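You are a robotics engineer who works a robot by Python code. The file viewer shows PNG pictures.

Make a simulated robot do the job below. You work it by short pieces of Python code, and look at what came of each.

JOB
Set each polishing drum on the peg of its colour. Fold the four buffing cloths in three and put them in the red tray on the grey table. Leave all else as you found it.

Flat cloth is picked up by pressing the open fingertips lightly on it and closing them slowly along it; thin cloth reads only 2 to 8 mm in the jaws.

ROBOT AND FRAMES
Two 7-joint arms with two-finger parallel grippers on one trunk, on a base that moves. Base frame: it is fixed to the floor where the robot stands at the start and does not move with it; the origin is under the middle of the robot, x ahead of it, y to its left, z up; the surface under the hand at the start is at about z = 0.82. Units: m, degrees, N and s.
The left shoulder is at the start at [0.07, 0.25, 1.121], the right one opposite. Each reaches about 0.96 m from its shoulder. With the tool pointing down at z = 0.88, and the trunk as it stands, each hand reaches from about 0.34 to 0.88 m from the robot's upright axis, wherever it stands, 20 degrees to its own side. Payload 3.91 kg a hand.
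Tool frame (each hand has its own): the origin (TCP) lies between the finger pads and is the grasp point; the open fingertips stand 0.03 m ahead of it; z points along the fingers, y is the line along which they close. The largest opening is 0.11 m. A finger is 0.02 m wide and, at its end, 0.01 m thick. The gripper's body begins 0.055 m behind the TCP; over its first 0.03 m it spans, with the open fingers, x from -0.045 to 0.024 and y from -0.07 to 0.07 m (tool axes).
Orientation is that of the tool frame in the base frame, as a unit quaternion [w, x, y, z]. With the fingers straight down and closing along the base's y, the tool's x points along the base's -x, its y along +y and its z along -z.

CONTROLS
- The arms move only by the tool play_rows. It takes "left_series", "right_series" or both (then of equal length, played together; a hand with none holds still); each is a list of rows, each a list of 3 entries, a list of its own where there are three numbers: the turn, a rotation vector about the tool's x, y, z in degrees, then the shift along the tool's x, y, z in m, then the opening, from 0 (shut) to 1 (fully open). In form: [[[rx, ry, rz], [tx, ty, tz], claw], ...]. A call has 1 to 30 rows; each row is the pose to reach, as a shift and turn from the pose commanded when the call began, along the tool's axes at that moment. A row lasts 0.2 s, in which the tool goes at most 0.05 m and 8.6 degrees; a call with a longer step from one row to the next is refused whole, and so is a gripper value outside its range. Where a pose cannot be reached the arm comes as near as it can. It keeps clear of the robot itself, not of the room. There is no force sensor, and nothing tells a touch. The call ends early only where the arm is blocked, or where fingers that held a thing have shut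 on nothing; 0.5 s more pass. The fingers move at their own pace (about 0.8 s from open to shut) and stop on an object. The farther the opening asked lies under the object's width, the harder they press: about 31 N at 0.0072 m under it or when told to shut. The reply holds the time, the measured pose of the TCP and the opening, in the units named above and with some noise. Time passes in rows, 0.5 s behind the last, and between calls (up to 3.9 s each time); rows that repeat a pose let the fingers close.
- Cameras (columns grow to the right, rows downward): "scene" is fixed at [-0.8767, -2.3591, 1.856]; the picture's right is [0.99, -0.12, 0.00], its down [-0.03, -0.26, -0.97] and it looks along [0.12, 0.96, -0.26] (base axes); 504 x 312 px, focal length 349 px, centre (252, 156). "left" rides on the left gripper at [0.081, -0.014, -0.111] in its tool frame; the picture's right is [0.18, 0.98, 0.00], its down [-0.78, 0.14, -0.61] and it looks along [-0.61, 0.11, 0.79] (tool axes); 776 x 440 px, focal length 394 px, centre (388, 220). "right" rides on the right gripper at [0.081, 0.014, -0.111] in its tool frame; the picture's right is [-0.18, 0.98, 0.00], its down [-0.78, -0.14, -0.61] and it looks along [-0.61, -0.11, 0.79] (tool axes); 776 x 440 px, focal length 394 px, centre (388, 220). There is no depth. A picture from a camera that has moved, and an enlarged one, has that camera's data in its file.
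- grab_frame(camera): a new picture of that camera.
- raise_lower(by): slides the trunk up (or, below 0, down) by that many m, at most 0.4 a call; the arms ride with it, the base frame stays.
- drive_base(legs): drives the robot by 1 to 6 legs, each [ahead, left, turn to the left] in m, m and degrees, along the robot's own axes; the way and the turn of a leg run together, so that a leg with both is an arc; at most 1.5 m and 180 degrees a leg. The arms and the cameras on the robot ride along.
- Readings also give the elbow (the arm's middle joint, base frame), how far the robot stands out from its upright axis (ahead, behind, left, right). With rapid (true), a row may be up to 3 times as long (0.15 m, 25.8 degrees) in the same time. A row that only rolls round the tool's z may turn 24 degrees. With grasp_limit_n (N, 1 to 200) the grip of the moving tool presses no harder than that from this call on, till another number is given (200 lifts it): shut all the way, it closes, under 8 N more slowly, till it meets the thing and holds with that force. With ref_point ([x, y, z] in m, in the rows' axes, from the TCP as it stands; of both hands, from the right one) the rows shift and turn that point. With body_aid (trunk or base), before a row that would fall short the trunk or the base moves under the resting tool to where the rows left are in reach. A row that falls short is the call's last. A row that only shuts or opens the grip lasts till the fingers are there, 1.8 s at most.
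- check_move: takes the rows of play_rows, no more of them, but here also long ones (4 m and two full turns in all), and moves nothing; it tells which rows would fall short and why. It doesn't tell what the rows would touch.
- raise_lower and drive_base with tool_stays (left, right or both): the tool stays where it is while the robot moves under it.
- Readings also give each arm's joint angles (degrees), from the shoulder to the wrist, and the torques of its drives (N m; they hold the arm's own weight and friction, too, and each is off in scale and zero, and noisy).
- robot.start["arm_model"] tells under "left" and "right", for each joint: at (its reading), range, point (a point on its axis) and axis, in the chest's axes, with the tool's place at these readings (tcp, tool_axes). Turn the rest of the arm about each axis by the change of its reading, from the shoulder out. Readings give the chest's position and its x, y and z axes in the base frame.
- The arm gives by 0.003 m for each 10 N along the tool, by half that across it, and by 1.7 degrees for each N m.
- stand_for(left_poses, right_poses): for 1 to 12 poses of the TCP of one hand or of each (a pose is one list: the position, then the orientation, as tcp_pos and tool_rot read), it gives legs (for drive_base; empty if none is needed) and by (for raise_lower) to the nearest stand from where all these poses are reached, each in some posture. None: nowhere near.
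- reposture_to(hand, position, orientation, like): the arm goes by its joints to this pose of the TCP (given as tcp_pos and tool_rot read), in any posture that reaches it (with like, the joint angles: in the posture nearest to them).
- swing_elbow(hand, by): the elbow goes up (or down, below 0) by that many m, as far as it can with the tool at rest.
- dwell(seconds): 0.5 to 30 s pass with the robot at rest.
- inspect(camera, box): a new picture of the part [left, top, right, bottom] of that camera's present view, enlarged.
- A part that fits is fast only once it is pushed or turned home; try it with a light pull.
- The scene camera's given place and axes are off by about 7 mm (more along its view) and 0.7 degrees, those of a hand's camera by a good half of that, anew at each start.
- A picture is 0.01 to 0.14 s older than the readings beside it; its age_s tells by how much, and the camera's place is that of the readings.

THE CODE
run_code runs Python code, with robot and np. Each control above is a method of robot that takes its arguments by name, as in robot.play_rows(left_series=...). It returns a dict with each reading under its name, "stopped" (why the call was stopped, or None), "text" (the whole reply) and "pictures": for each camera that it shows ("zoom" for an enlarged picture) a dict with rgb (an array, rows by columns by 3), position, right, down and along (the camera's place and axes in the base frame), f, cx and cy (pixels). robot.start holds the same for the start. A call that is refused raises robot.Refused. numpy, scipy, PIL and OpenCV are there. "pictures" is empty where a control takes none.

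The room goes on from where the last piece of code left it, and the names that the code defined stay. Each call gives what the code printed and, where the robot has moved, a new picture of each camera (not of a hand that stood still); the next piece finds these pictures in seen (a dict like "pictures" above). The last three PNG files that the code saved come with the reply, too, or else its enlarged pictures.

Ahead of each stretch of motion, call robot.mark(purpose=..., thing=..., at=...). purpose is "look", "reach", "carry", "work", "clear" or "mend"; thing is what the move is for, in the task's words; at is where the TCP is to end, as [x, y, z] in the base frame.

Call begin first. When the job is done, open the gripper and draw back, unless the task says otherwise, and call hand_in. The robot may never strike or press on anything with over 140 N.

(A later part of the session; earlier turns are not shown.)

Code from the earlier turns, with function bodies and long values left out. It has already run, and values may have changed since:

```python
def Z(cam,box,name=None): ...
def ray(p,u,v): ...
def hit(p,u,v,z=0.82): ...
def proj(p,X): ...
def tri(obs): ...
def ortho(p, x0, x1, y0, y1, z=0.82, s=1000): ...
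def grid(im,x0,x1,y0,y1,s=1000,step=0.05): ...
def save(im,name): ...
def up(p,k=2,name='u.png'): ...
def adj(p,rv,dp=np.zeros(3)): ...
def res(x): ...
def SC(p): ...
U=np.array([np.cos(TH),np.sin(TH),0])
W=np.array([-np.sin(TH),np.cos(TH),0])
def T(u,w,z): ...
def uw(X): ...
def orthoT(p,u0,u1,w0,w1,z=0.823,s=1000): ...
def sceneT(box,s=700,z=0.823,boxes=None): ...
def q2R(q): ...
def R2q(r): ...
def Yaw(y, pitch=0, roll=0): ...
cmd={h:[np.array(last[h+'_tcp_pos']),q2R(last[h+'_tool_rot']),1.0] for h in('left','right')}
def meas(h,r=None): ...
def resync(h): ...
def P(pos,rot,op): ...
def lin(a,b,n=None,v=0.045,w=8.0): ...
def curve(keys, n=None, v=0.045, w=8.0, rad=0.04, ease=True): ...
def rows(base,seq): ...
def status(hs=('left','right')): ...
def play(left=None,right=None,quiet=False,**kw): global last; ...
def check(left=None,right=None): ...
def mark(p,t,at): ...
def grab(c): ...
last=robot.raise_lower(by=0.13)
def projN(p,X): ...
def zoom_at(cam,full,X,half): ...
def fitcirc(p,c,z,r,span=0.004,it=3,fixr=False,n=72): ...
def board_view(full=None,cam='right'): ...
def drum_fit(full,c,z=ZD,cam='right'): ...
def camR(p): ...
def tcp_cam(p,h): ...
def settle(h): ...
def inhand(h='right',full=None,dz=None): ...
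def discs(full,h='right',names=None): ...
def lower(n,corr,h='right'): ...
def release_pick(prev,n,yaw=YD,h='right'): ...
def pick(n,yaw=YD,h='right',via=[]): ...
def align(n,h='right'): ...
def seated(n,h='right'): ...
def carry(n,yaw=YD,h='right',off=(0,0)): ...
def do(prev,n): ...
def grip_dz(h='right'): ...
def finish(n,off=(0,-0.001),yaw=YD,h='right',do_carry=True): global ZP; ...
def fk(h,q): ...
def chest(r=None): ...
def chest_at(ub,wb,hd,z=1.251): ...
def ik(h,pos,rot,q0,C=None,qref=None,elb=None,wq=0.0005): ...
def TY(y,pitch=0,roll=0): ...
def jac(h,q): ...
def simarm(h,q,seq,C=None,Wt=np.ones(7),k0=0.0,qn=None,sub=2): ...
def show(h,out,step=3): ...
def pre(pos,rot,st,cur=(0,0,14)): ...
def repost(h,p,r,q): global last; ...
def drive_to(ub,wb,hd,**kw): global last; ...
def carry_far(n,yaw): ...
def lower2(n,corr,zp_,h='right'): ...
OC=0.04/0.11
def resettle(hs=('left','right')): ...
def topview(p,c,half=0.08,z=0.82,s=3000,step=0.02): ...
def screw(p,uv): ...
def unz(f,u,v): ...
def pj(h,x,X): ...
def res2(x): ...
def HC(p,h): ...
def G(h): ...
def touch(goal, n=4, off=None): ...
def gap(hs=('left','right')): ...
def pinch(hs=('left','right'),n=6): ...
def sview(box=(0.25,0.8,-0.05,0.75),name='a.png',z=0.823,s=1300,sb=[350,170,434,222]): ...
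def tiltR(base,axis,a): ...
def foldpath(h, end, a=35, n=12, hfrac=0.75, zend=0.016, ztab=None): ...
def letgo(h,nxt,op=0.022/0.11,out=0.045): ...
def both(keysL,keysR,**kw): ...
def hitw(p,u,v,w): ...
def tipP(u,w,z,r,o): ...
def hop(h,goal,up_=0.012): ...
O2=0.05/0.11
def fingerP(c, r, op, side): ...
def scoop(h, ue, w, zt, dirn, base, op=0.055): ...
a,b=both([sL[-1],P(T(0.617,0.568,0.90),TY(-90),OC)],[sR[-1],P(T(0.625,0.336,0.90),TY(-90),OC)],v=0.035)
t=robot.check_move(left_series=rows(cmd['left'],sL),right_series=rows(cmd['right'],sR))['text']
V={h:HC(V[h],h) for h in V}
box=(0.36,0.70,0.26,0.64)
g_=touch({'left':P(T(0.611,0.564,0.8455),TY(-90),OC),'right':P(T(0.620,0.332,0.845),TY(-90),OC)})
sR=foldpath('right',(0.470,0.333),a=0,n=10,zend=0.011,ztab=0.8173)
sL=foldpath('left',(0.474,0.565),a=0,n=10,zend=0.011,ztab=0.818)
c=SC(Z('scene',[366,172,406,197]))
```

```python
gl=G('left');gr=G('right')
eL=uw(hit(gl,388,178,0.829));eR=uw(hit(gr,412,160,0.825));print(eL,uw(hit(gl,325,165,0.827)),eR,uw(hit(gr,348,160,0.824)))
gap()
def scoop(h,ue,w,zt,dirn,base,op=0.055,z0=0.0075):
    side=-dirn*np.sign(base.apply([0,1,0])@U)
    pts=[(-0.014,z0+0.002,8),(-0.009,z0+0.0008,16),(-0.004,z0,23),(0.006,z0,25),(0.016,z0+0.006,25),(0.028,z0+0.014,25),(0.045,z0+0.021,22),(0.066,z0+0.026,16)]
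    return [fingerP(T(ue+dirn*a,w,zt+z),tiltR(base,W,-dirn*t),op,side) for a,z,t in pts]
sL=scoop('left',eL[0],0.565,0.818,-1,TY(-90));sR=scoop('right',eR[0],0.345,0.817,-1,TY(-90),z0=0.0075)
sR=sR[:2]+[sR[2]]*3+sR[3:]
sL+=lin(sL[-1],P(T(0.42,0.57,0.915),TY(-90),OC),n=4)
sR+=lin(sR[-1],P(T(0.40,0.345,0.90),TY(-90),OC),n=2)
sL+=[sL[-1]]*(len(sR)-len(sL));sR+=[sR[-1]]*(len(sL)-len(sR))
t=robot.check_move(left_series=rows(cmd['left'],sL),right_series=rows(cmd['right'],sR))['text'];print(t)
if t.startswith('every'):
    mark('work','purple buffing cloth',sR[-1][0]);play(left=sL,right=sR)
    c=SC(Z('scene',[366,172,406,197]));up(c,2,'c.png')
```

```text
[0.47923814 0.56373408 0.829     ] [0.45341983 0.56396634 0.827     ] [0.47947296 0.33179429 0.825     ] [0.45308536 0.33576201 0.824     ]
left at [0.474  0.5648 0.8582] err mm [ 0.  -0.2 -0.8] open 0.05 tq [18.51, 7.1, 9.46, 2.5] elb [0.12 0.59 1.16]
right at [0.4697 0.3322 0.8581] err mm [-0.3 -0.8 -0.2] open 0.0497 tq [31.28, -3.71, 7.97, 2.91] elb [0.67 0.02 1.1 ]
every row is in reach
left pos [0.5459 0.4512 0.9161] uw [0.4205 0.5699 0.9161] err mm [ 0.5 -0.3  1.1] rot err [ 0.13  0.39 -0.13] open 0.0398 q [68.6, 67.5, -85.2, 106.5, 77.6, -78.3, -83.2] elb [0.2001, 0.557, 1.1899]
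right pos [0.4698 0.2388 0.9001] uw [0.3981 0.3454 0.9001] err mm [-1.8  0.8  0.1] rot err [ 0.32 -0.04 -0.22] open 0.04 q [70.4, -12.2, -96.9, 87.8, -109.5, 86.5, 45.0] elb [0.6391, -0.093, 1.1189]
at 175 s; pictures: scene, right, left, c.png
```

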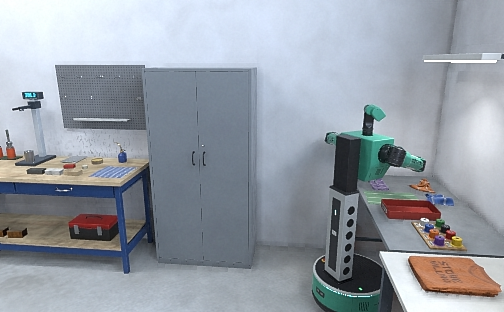

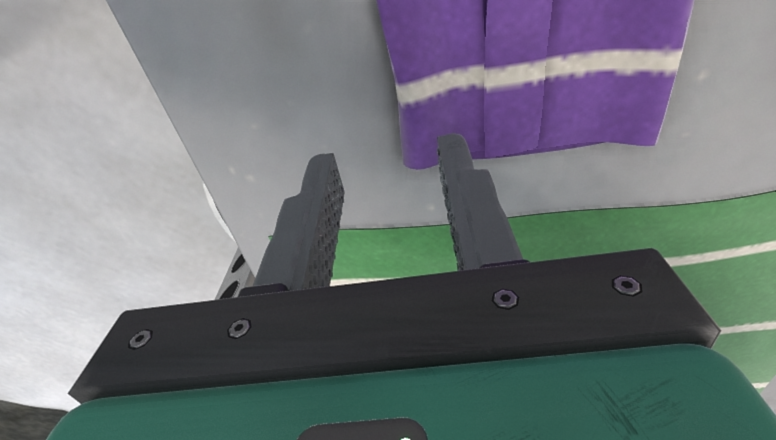

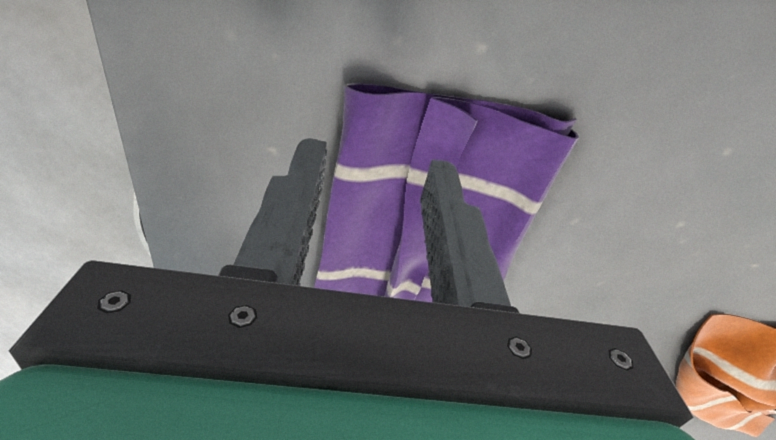

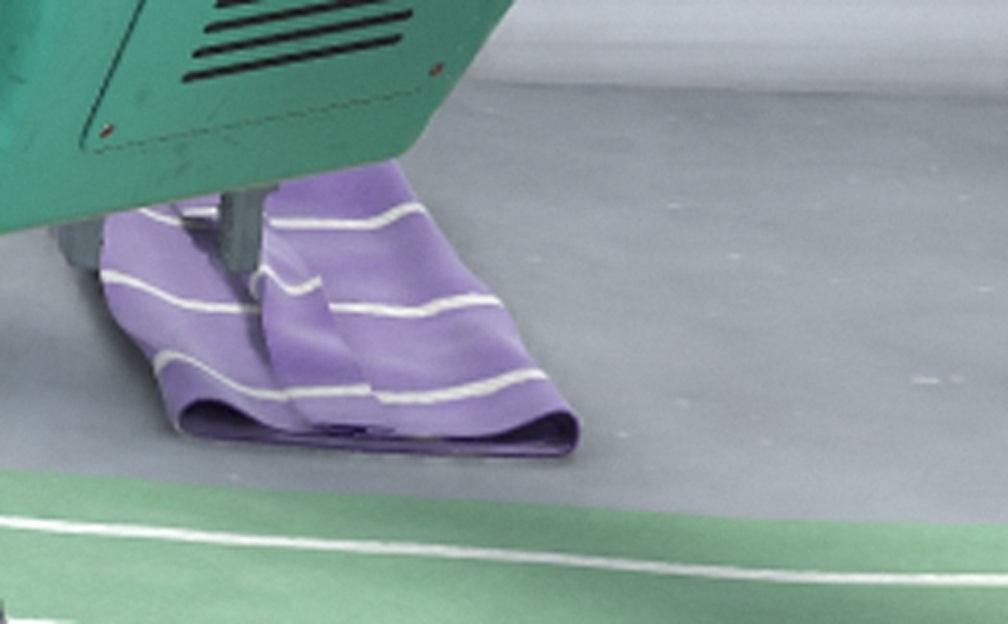

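```python
c=SC(Z('scene',[372,180,394,194]));up(c,2,'c.png');print(c['f'],c['cx'],c['cy'])
zl=HC(Z('left',[340,230,480,309]),'left');save(zl['rgb'],'a.png')
zl2=HC(Z('left',[340,70,590,212]),'left');save(zl2['rgb'],'b.png')
```

```text
5583.5 -1844.0 -340.0
at 175 s; pictures: c.png, a.png, b.png
```

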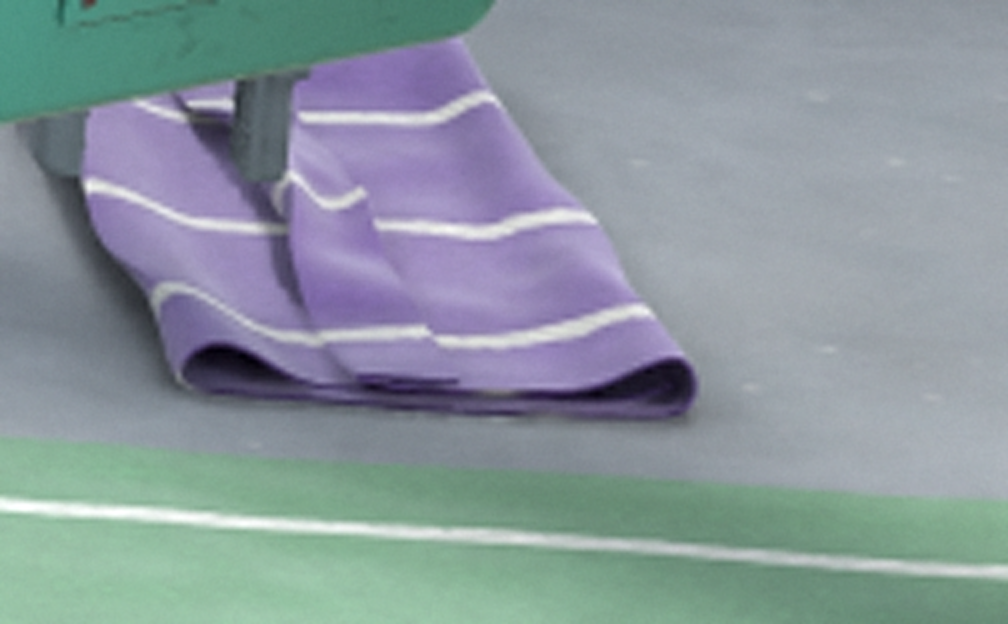

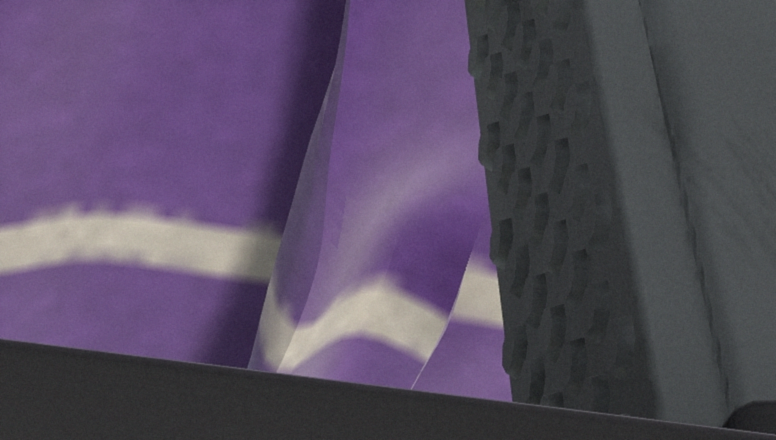

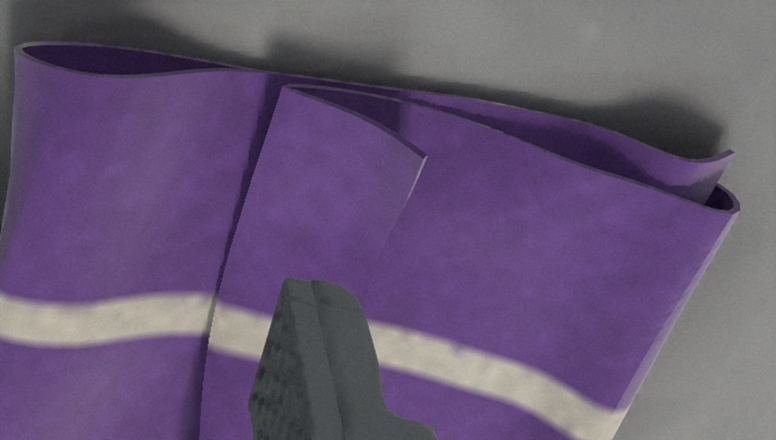

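```python
print('stripe w on flap',uw(hit(zl,485,298,0.821)))
for w_ in(0.445,0.45):
    print(w_,'flap',uw(hitw(c,380/2,225/2,w_)),'edge',uw(hitw(c,364/2,190/2,w_)),'valley',uw(hitw(c,333/2,205/2,w_)),'top',uw(hitw(c,292/2,175/2,w_)))
    print('  left: flap',uw(hitw(zl,485,298,w_)),'edge',uw(hitw(zl,436,338,w_)),'valley',uw(hitw(zl,375,297,w_)),'top',uw(hitw(zl,290,362,w_)))
resettle()
mark('mend','purple buffing cloth',T(0.47,0.45,0.86))
sR=curve([cmd['right'],P(T(0.45,0.295,0.925),TY(0),OC)])
sL=curve([cmd['left'],P(T(0.45,0.53,0.905),TY(-90),0.5),P(T(0.462,0.452,0.878),TY(-90),0.5)],n=len(sR)+1)
sR.append(sR[-1])
t=robot.check_move(left_series=rows(cmd['left'],sL),right_series=rows(cmd['right'],sR))['text'];print(t)
if t.startswith('every'):
    play(left=sL,right=sR);zl3=HC(Z('left',[270,40,510,176]),'left');save(zl3['rgb'],'a.png');c=SC(Z('scene',[372,180,394,194]));up(c,2,'c.png')
```

```text
stripe w on flap [0.47686343 0.44577535 0.821     ]
0.445 flap [0.48397806 0.445      0.82575403] edge [0.47892451 0.445      0.83556295] valley [0.47124385 0.445      0.83098832] top [0.4598209  0.445      0.83912776]
  left: flap [0.47711804 0.445      0.82024305] edge [0.46988036 0.445      0.82854176] valley [0.46197398 0.445      0.82267562] top [0.45044071 0.445      0.83581099]
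0.45 flap [0.48527545 0.45       0.82400286] edge [0.48021333 0.45       0.83382842] valley [0.47251963 0.45       0.82924603] top [0.4610773  0.45       0.83739928]
  left: flap [0.47547612 0.45       0.82512441] edge [0.46841319 0.45       0.83322276] valley [0.46069769 0.45       0.82749825] top [0.44944286 0.45       0.84031649]
left settled err mm [-0.6  0.1 -0.4] rot [ 0.14  0.23 -0.03]
right settled err mm [-1.3  0.4 -0.6] rot [ 0.33 -0.   -0.28]
every row is in reach
left pos [0.5585 0.3265 0.8799] uw [0.4629 0.4519 0.8799] err mm [ 0.9 -0.3  1.9] rot err [-0.14  0.18  0.03] open 0.0547 q [65.0, 56.6, -87.7, 113.2, 69.8, -78.5, -64.7] elb [0.2642, 0.5379, 1.153]
right pos [0.5085 0.1772 0.9261] uw [0.4505 0.295  0.9261] err mm [ 0.5 -0.2  1.1] rot err [ 0.13  0.1  -0.14] open 0.04 q [80.0, -3.0, -101.2, 99.0, -101.9, 81.0, -43.0] elb [0.6871, -0.1439, 1.179]
at 178 s; pictures: scene, right, left, a.png, c.png
```

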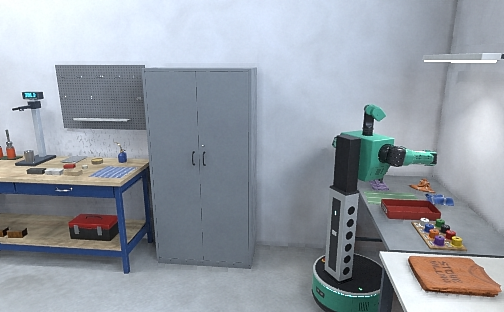

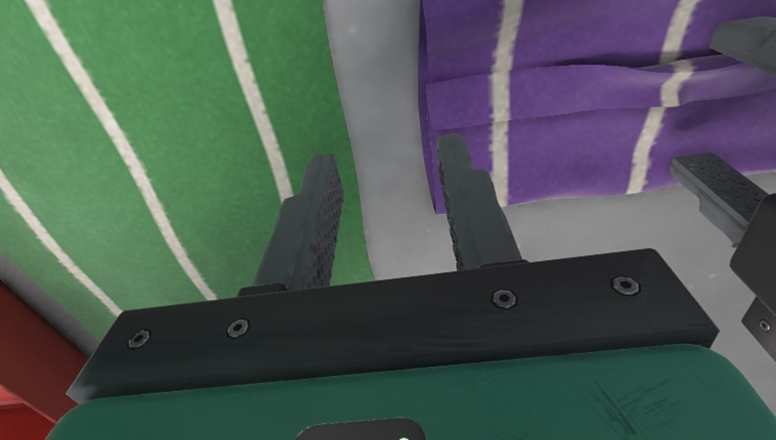

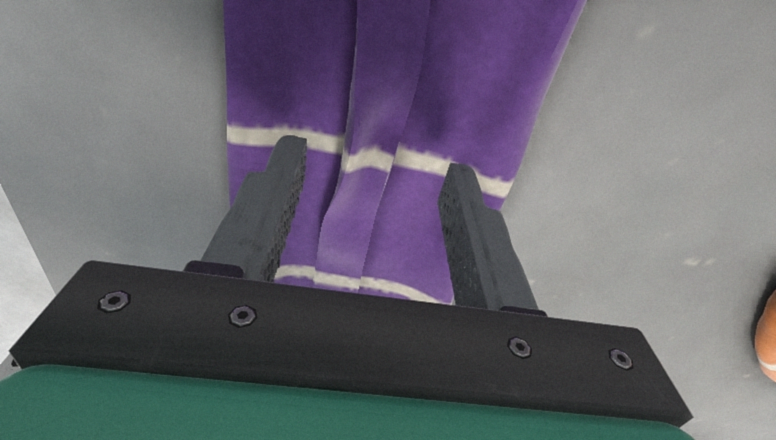

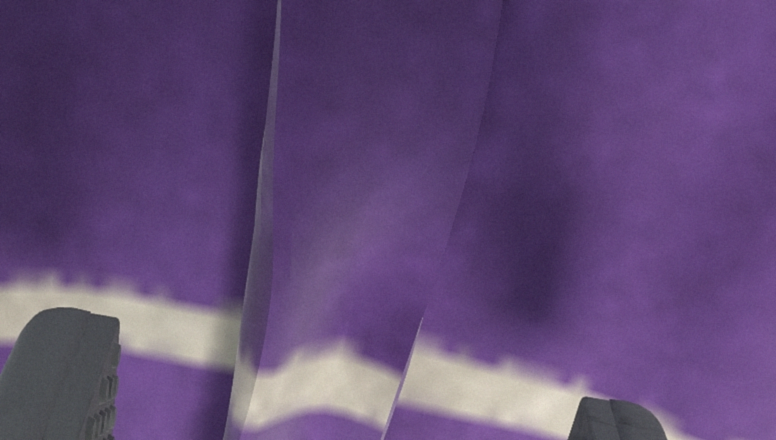

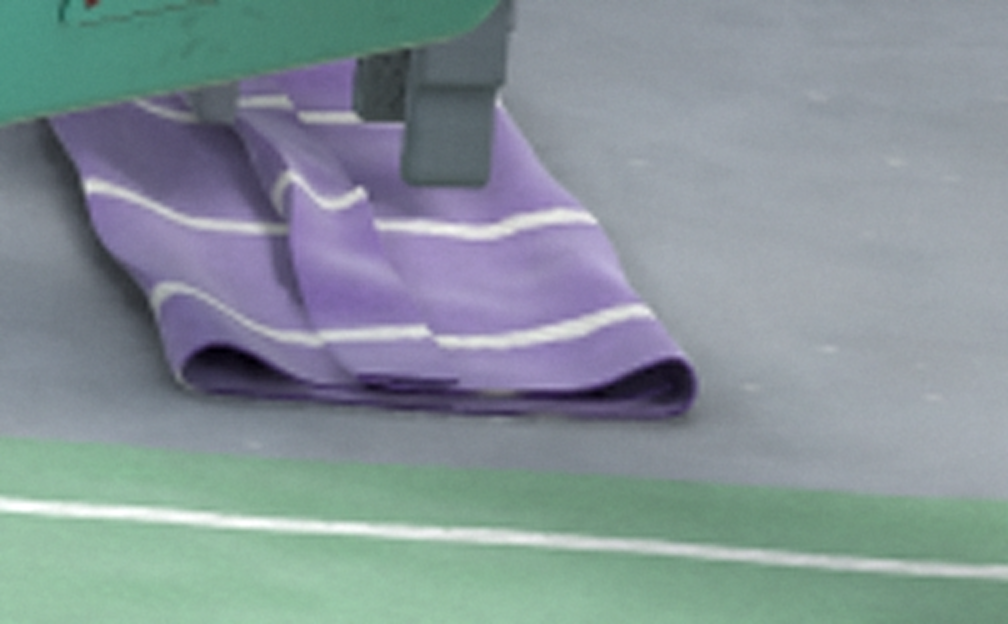

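```python
resettle(['left'])
def scoop2(pts,ue,w,dirn,base,op=0.055):
    side=-dirn*np.sign(base.apply([0,1,0])@U)
    return [fingerP(T(ue+dirn*a,w,z),tiltR(base,W,-dirn*t),op,side) for a,z,t in pts]
sL=scoop2([(-0.017,0.842,7),(-0.014,0.833,14),(-0.010,0.827,20),(-0.003,0.8253,22),(0.003,0.8255,25),(0.007,0.831,25),(0.013,0.838,25),(0.024,0.843,25),(0.036,0.843,25)],0.469,0.447,-1,TY(-90))
t=robot.check_move(left_series=rows(cmd['left'],sL))['text'];print(t)
if t.startswith('every'):
    play(left=sL);c=SC(Z('scene',[372,180,394,194]));up(c,2,'c.png');zr=Z('right',[420,0,776,202]);save(zr['rgb'],'a.png')
```

```text
left settled err mm [ 0.2 -0.   0.3] rot [-0.17 -0.   -0.  ]
every row is in reach
left pos [0.5172 0.3317 0.8836] uw [0.4216 0.447  0.8836] err mm [ 0.8 -0.2  1.8] rot err [-0.15  0.1   0.15] open 0.0547 q [68.5, 50.7, -92.3, 107.1, 81.7, -98.9, -64.4] elb [0.306, 0.525, 1.1531]
at 181 s; pictures: scene, left, c.png, a.png
```

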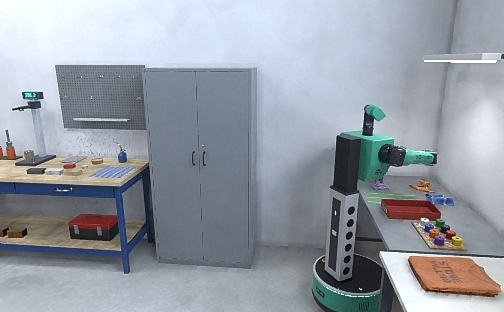

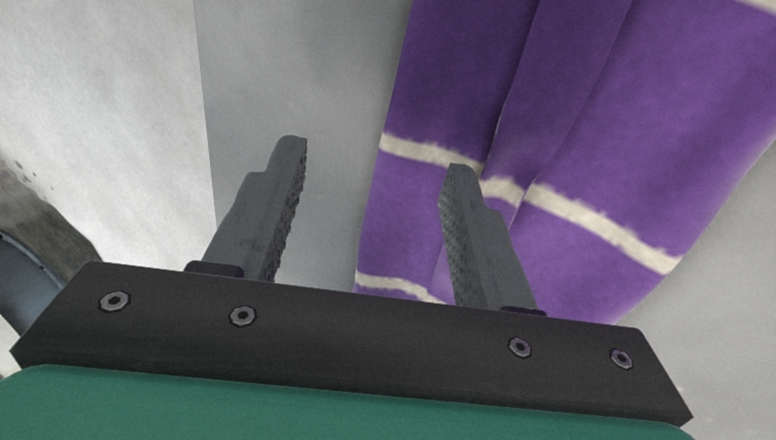

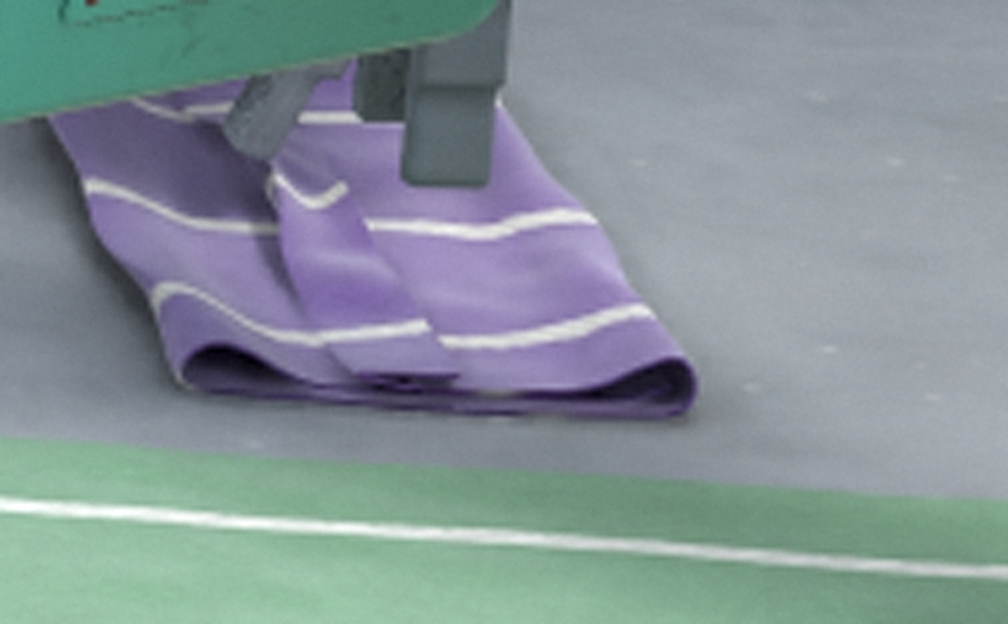

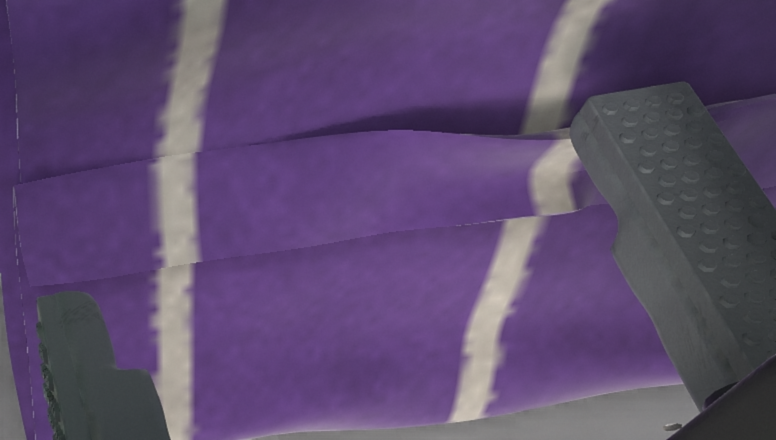

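```python
mark('mend','purple buffing cloth',T(0.465,0.449,0.8545))
o18=0.019/0.11
s=curve([cmd['left'],P(T(0.45,0.449,0.885),TY(-90),o18),P(T(0.465,0.449,0.876),TY(-90),o18)],n=5,rad=0.01)
play(left=s,quiet=True);resettle(['left'])
zl4=HC(Z('left',[290,90,480,198]),'left');save(zl4['rgb'],'a.png')
save(topview(G('left'),(0.46,0.45),half=0.04,z=0.8305,s=8000,step=0.01),'b.png')
```

```text
left settled err mm [ 0.1 -0.5 -0.1] rot [-0.07  0.06  0.08]
at 182 s; pictures: scene, left, a.png, b.png
```

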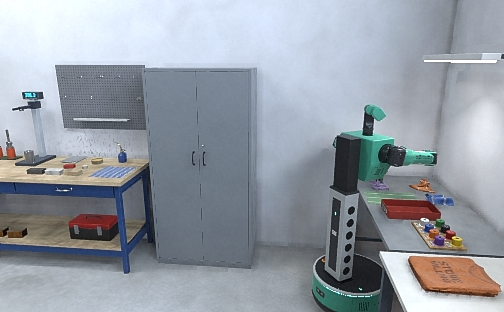

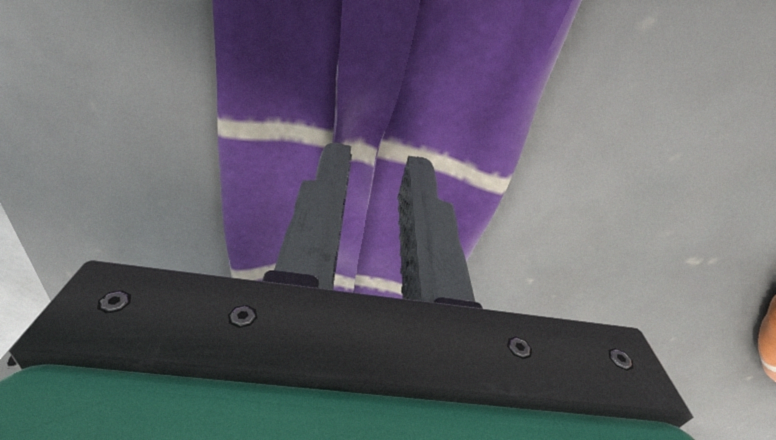

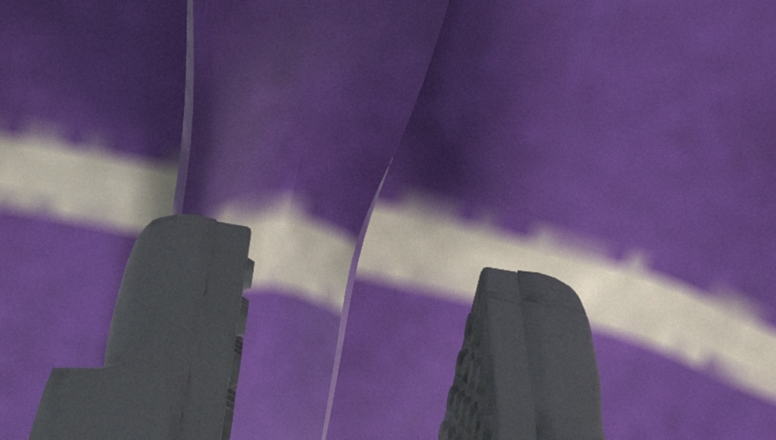

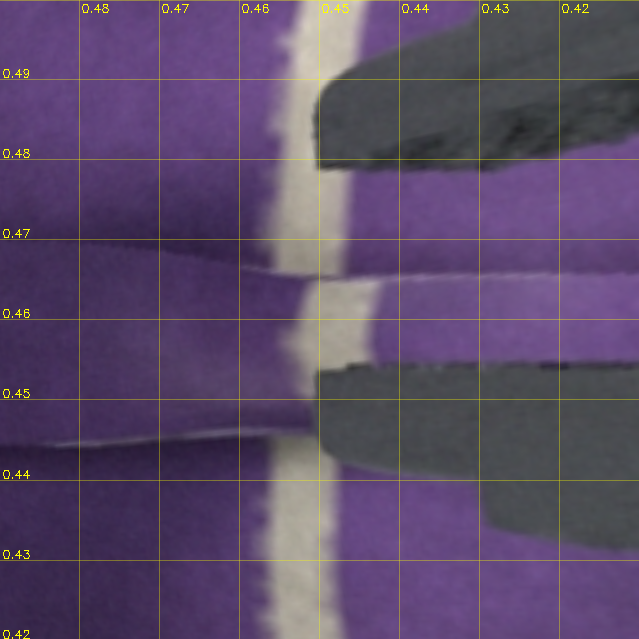

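```python
op=last['left_opening'];print(op)
r_=TY(-90);c0=0.4548+op/2
s=lin(cmd['left'],P(T(c0,0.442,0.8548),r_,o18),n=3)
s+=[P(T(0.4548+o_/2+0.0005,0.442,0.8548),r_,o_/0.11) for o_ in(0.013,0.007,0.0)]
play(left=s,quiet=True);gap(['left'])
zl4=HC(Z('left',[290,90,480,198]),'left');save(zl4['rgb'],'a.png');zr=Z('right',[520,0,776,145]);save(zr['rgb'],'b.png')
```

```text
0.0209
left at [0.4552 0.4425 0.8551] err mm [-0.1  0.5  0.3] open 0.002 tq [16.7, 6.93, 7.94, 3.96] elb [0.13 0.58 1.14]
at 184 s; pictures: scene, left, a.png, b.png
```

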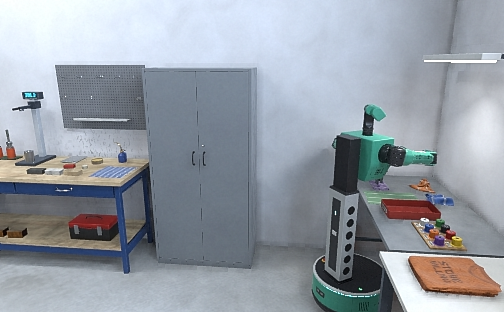

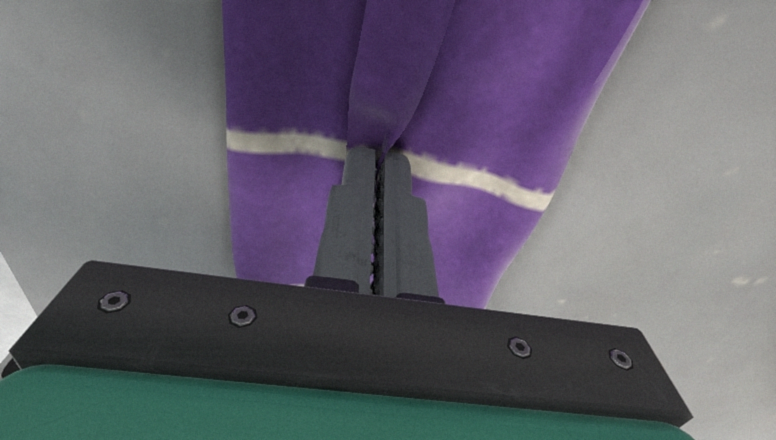

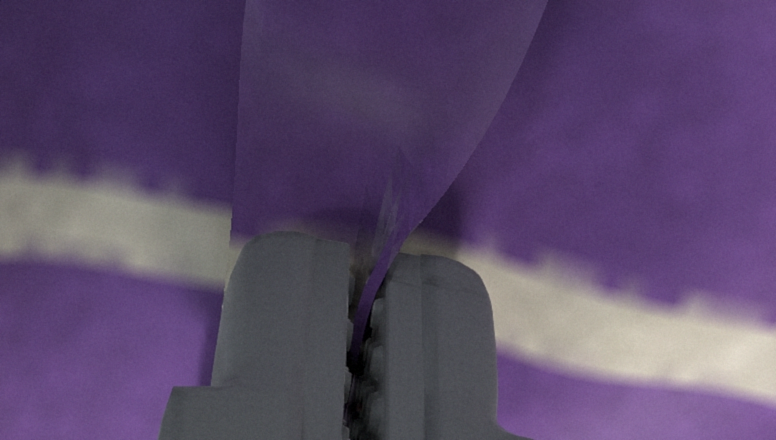

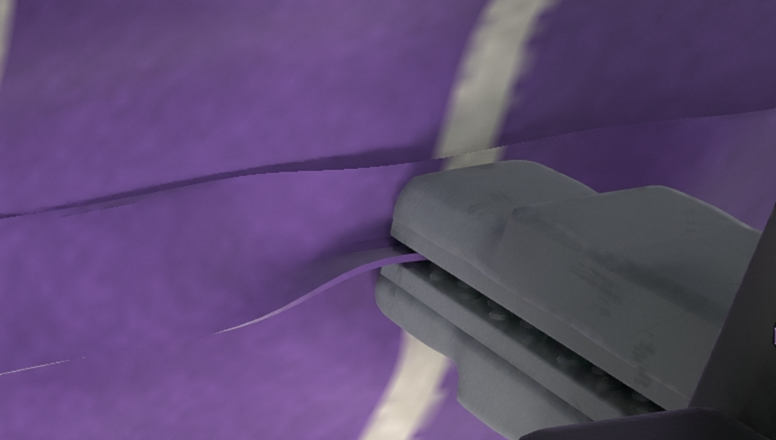

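```python
s=[tipP(u_,0.442,z_,tiltR(TY(-90),W,-t_),0) for u_,z_,t_ in[(0.454,0.833,3),(0.449,0.842,9),(0.440,0.847,16),(0.429,0.847,23),(0.420,0.843,29),(0.416,0.839,33)]]
t=robot.check_move(left_series=rows(cmd['left'],s))['text'];print(t)
if t.startswith('every'):
    play(left=s);c=SC(Z('scene',[372,180,394,194]));up(c,2,'c.png')
```

```text
every row is in reach
left pos [0.4958 0.3322 0.866 ] uw [0.4007 0.4423 0.866 ] err mm [1.1 0.  1.8] rot err [-0.15  0.07  0.23] open 0.002 q [47.7, 76.7, -86.5, 128.4, 35.9, -39.2, -51.6] elb [0.1192, 0.5539, 1.178]
at 186 s; pictures: scene, left, c.png
```

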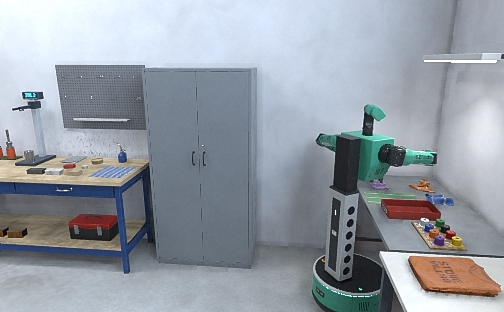

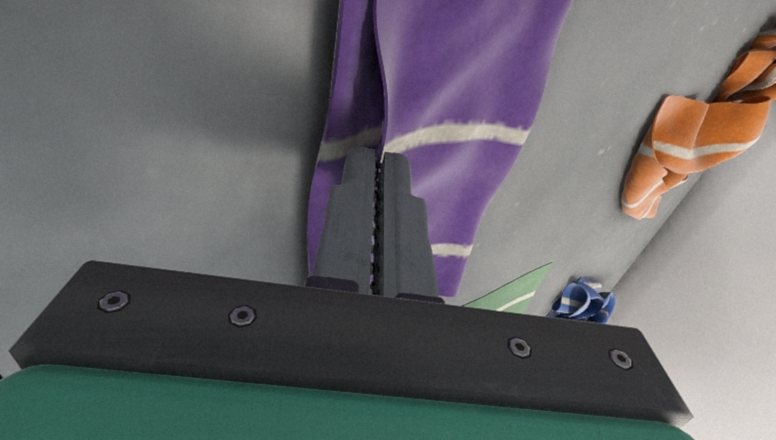

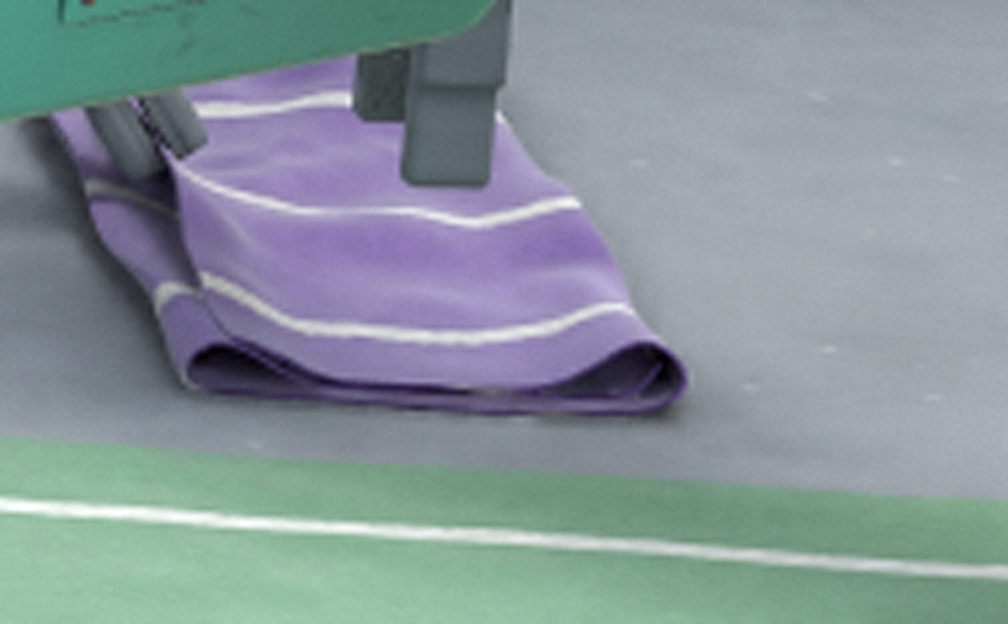

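```python
mark('clear','purple buffing cloth',T(0.39,0.442,0.9))
p,r,_=cmd['left'];zt=r.apply([0,0,1])
s=[P(p+[0,0,0.002],r,0.014/0.11),P(p-zt*0.012+T(-0.006,0,0),r,0.018/0.11)]
play(left=s,quiet=True)
O3=0.045/0.11
mark('reach','purple buffing cloth',T(0.468,0.553,0.85))
sL=curve([s[-1],P(p-zt*0.04,r,0.02/0.11),P(T(0.43,0.53,0.91),TY(-50),O3),P(T(0.466,0.553,0.90),TY(0),O3)],rad=0.03)
sR=[cmd['right']]*(len(sL)-4)+curve([cmd['right'],P(T(0.47,0.343,0.90),TY(0),O3)],n=4)
t=robot.check_move(left_series=rows(cmd['left'],sL),right_series=rows(cmd['right'],sR))['text'];print(t)
if t.startswith('every'):
    play(left=sL,right=sR);c=SC(Z('scene',[372,180,394,194]));up(c,2,'c.png')
    V=resettle();V={h:HC(V[h],h) for h in V}
    save(np.concatenate([topview(V['left'],(0.48,0.55),half=0.09,z=0.821),topview(V['right'],(0.48,0.35),half=0.09,z=0.821)],1),'a.png')
```

```text
every row is in reach
left pos [0.5862 0.4237 0.9018] uw [0.4663 0.5529 0.9018] err mm [ 0.3 -0.1  1.8] rot err [-0.21  0.14 -0.01] open 0.0441 q [63.2, 60.2, -78.6, 102.3, 74.5, -81.2, 8.9] elb [0.2402, 0.5449, 1.1569]
right pos [0.5399 0.2194 0.9012] uw [0.4708 0.3435 0.9012] err mm [0.9 0.3 1.2] rot err [-0.21  0.14 -0.14] open 0.0461 q [78.2, -6.8, -101.7, 86.9, -101.3, 79.3, -50.9] elb [0.673, -0.121, 1.1661]
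left settled err mm [-0.1 -0.1  0.2] rot [-0.08  0.13  0.04]
right settled err mm [1.6 0.2 0.6] rot [-0.21  0.2  -0.16]
at 191 s; pictures: scene, right, left, c.png, a.png
```

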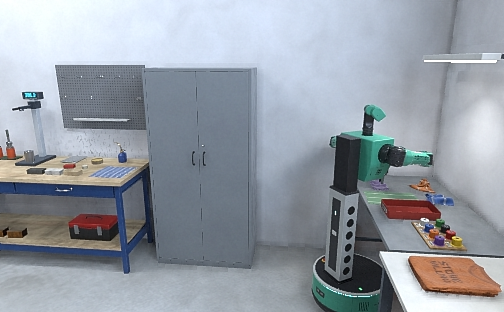

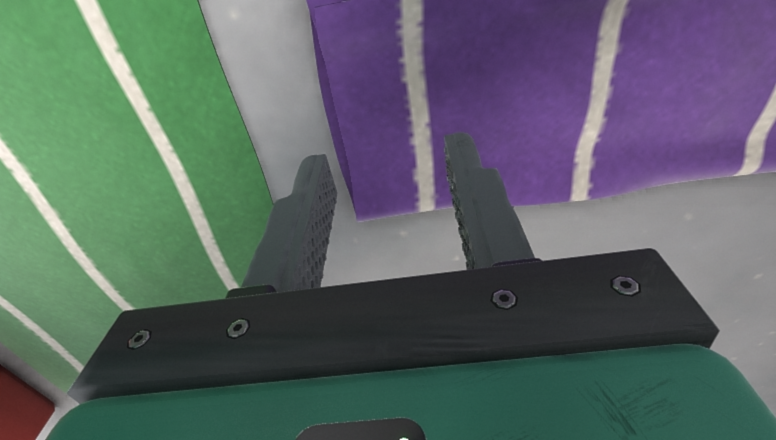

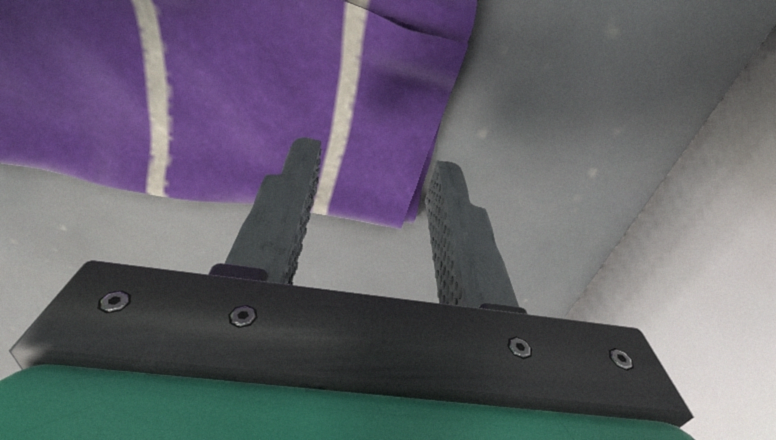

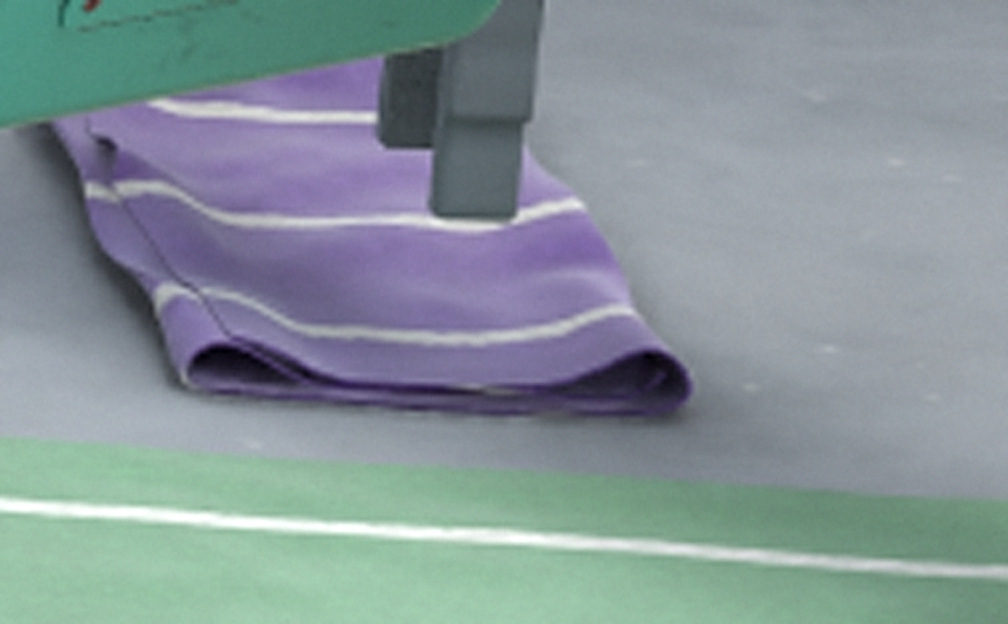

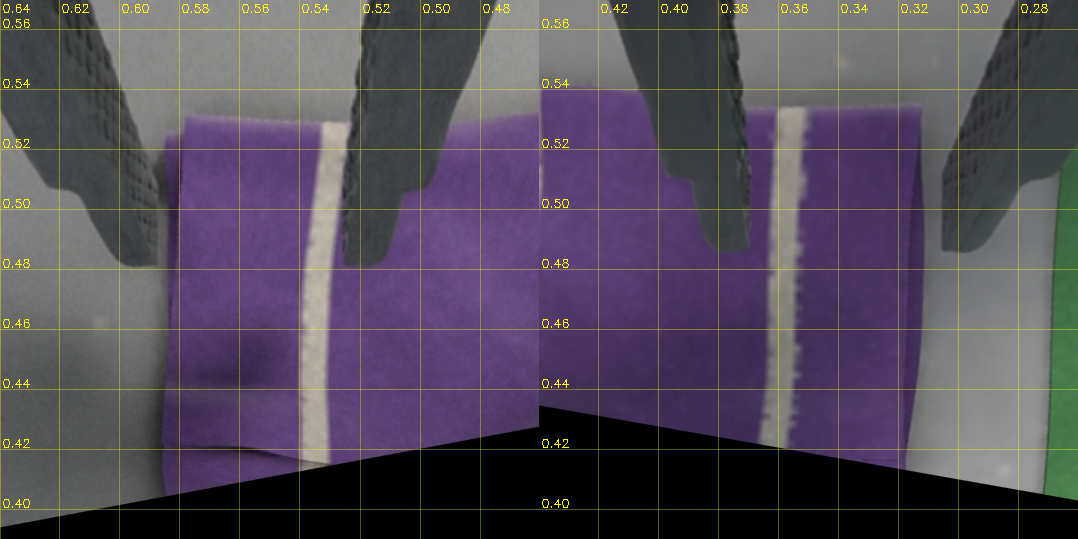

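```python
gl_=P(T(0.465,0.5525,0.848),TY(0),O3);gr_=P(T(0.471,0.3465,0.8475),TY(0),O3)
def closing(g,d,n=6): return [P(g[0]+d*(i+1)/n,g[1],g[2]*(1-(i+1)/n)) for i in range(n)]
cl=closing(gl_,T(0,-0.02,0));cr=closing(gr_,T(0,0.02,0))
t=robot.check_move(left_series=rows(cmd['left'],[gl_]+cl),right_series=rows(cmd['right'],[gr_]+cr))['text'];print(t)
if t.startswith('every'):
    g_=touch({'left':gl_,'right':gr_})
```

```text
every row is in reach
left at [0.4651 0.5524 0.8497] err mm [ 0.1 -0.1  1.7] open 0.0439 tq [16.46, 7.02, 7.76, 2.81] elb [0.11 0.58 1.14]
right at [0.4707 0.346  0.8506] err mm [-0.3 -0.5  3.1] open 0.0432 tq [27.44, -2.85, 5.23, 0.47] elb [0.67 0.05 1.14]
at 192 s; pictures: scene, right, left
```

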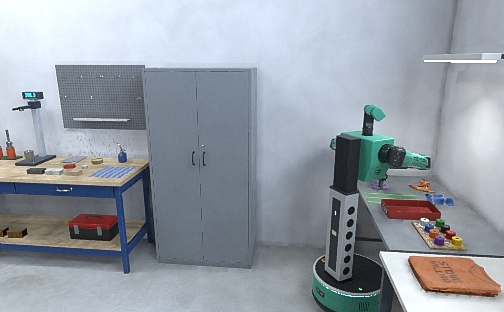

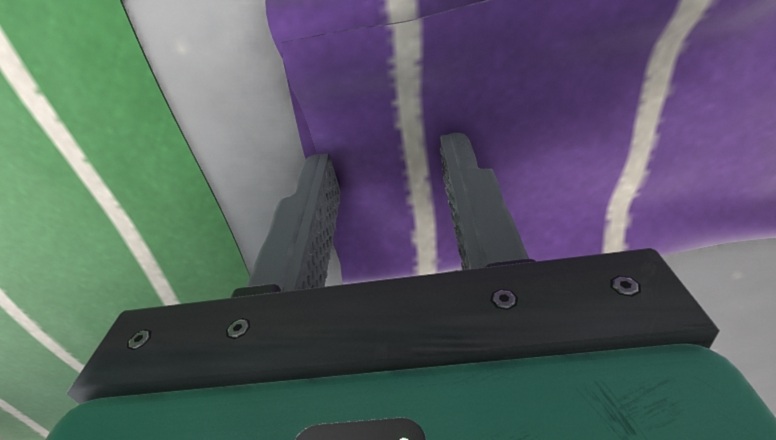

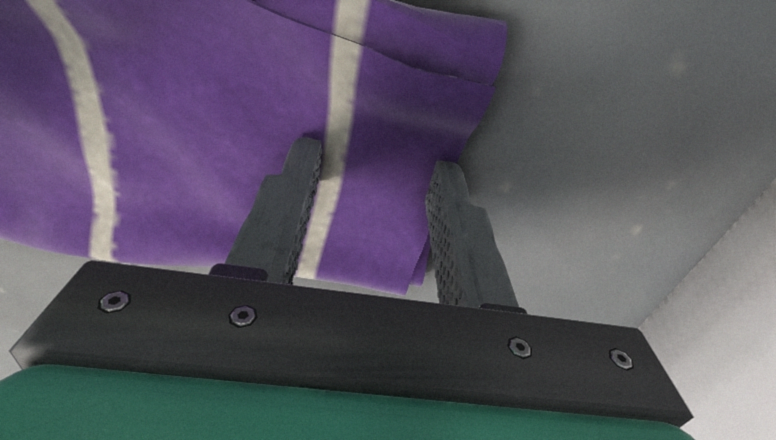

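```python
mark('reach','purple buffing cloth',cr[-1][0])
cl=closing(gl_,T(0,-0.017,0));cr=closing(gr_,T(0,0.017,0))
play(left=cl,right=cr,quiet=True);gap()
c=SC(Z('scene',[372,180,394,194]));up(c,2,'c.png');a=Z('left',[270,10,520,200]);b=Z('right',[260,10,510,200]);save(a['rgb'],'a.png');save(b['rgb'],'b.png')
```

```text
left at [0.4654 0.5368 0.8497] err mm [0.4 1.3 1.7] open 0.0022 tq [14.48, 7.03, 6.92, 3.58] elb [0.11 0.58 1.13]
right at [0.4707 0.3631 0.8508] err mm [-0.3 -0.4  3.3] open 0.0067 tq [27.1, -2.82, 5.81, 0.42] elb [0.66 0.06 1.14]
at 194 s; pictures: scene, right, left, c.png, a.png, b.png
```

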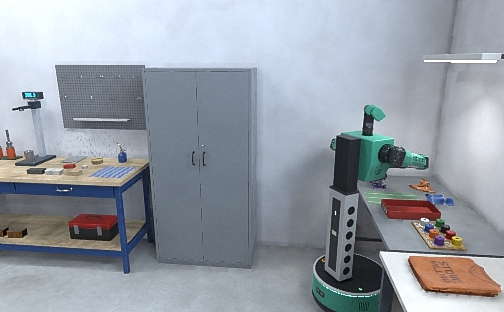

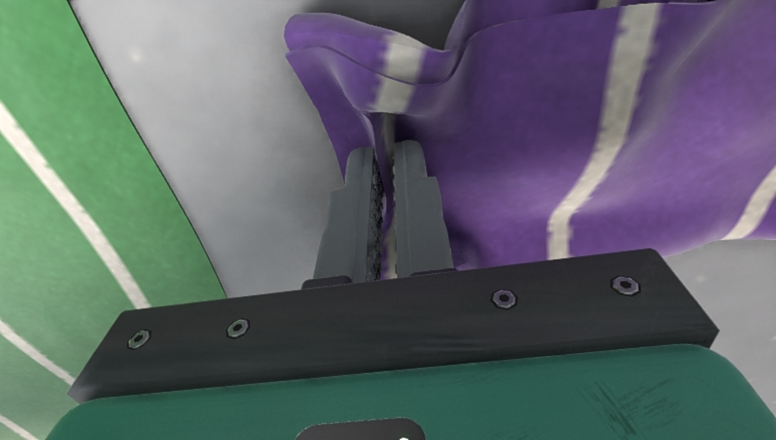

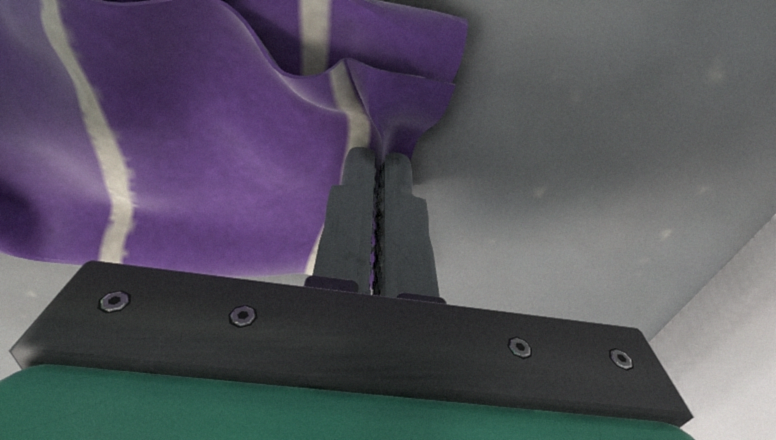

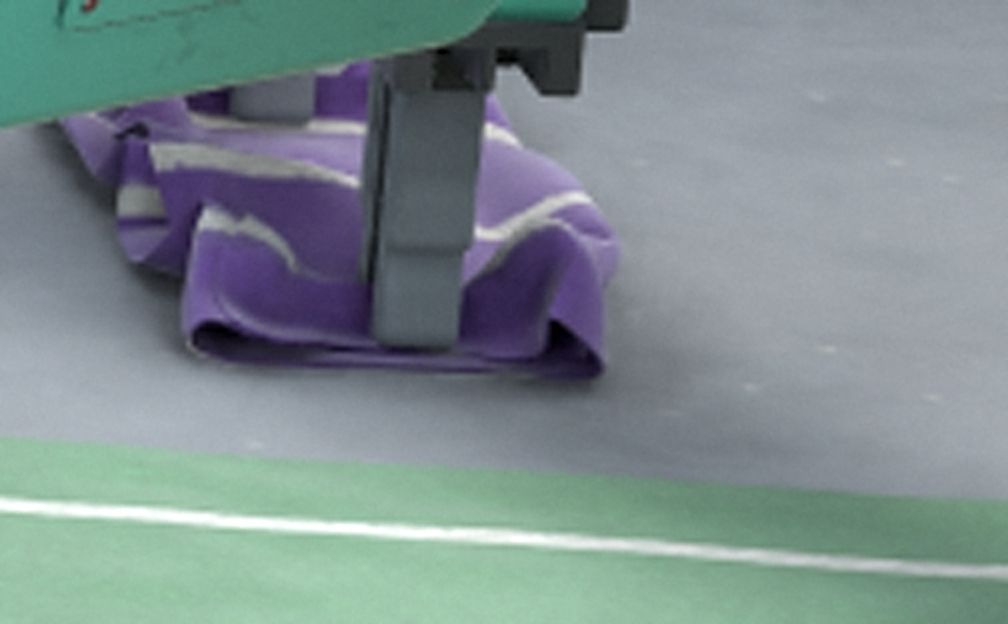

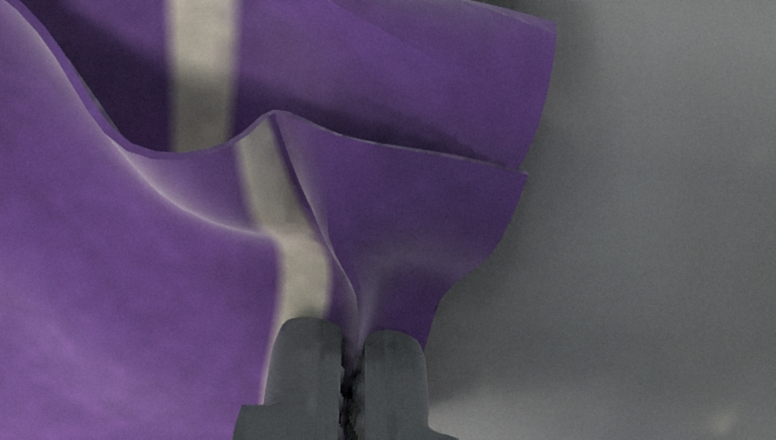

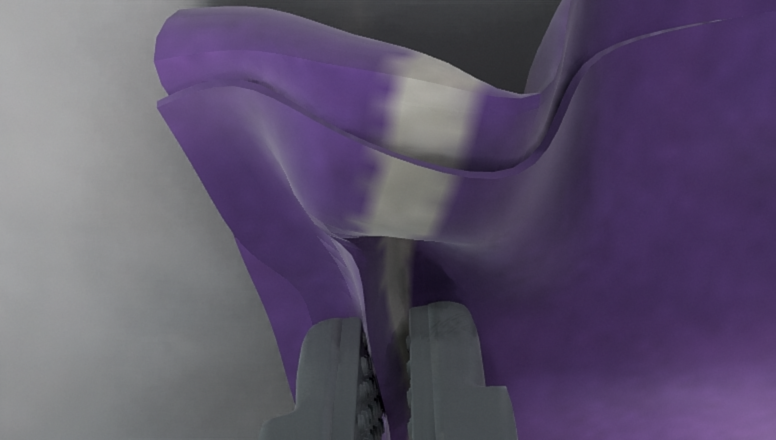

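```python
mark('mend','purple buffing cloth',T(0.465,0.553,0.846))
a=P(cmd['left'][0]-[0,0,0.002],TY(0),0);b=P(T(0.465,0.5545,0.846),TY(0),0.047/0.11)
play(left=[a]+lin(a,b,n=6),quiet=True);gap(['left'])
c=SC(Z('scene',[372,180,394,194]));up(c,2,'c.png')
```

```text
left at [0.4657 0.5531 0.8494] err mm [ 0.7 -1.4  3.4] open 0.0464 tq [15.33, 9.13, 7.31, 0.57] elb [0.11 0.58 1.14]
at 195 s; pictures: scene, left, c.png
```

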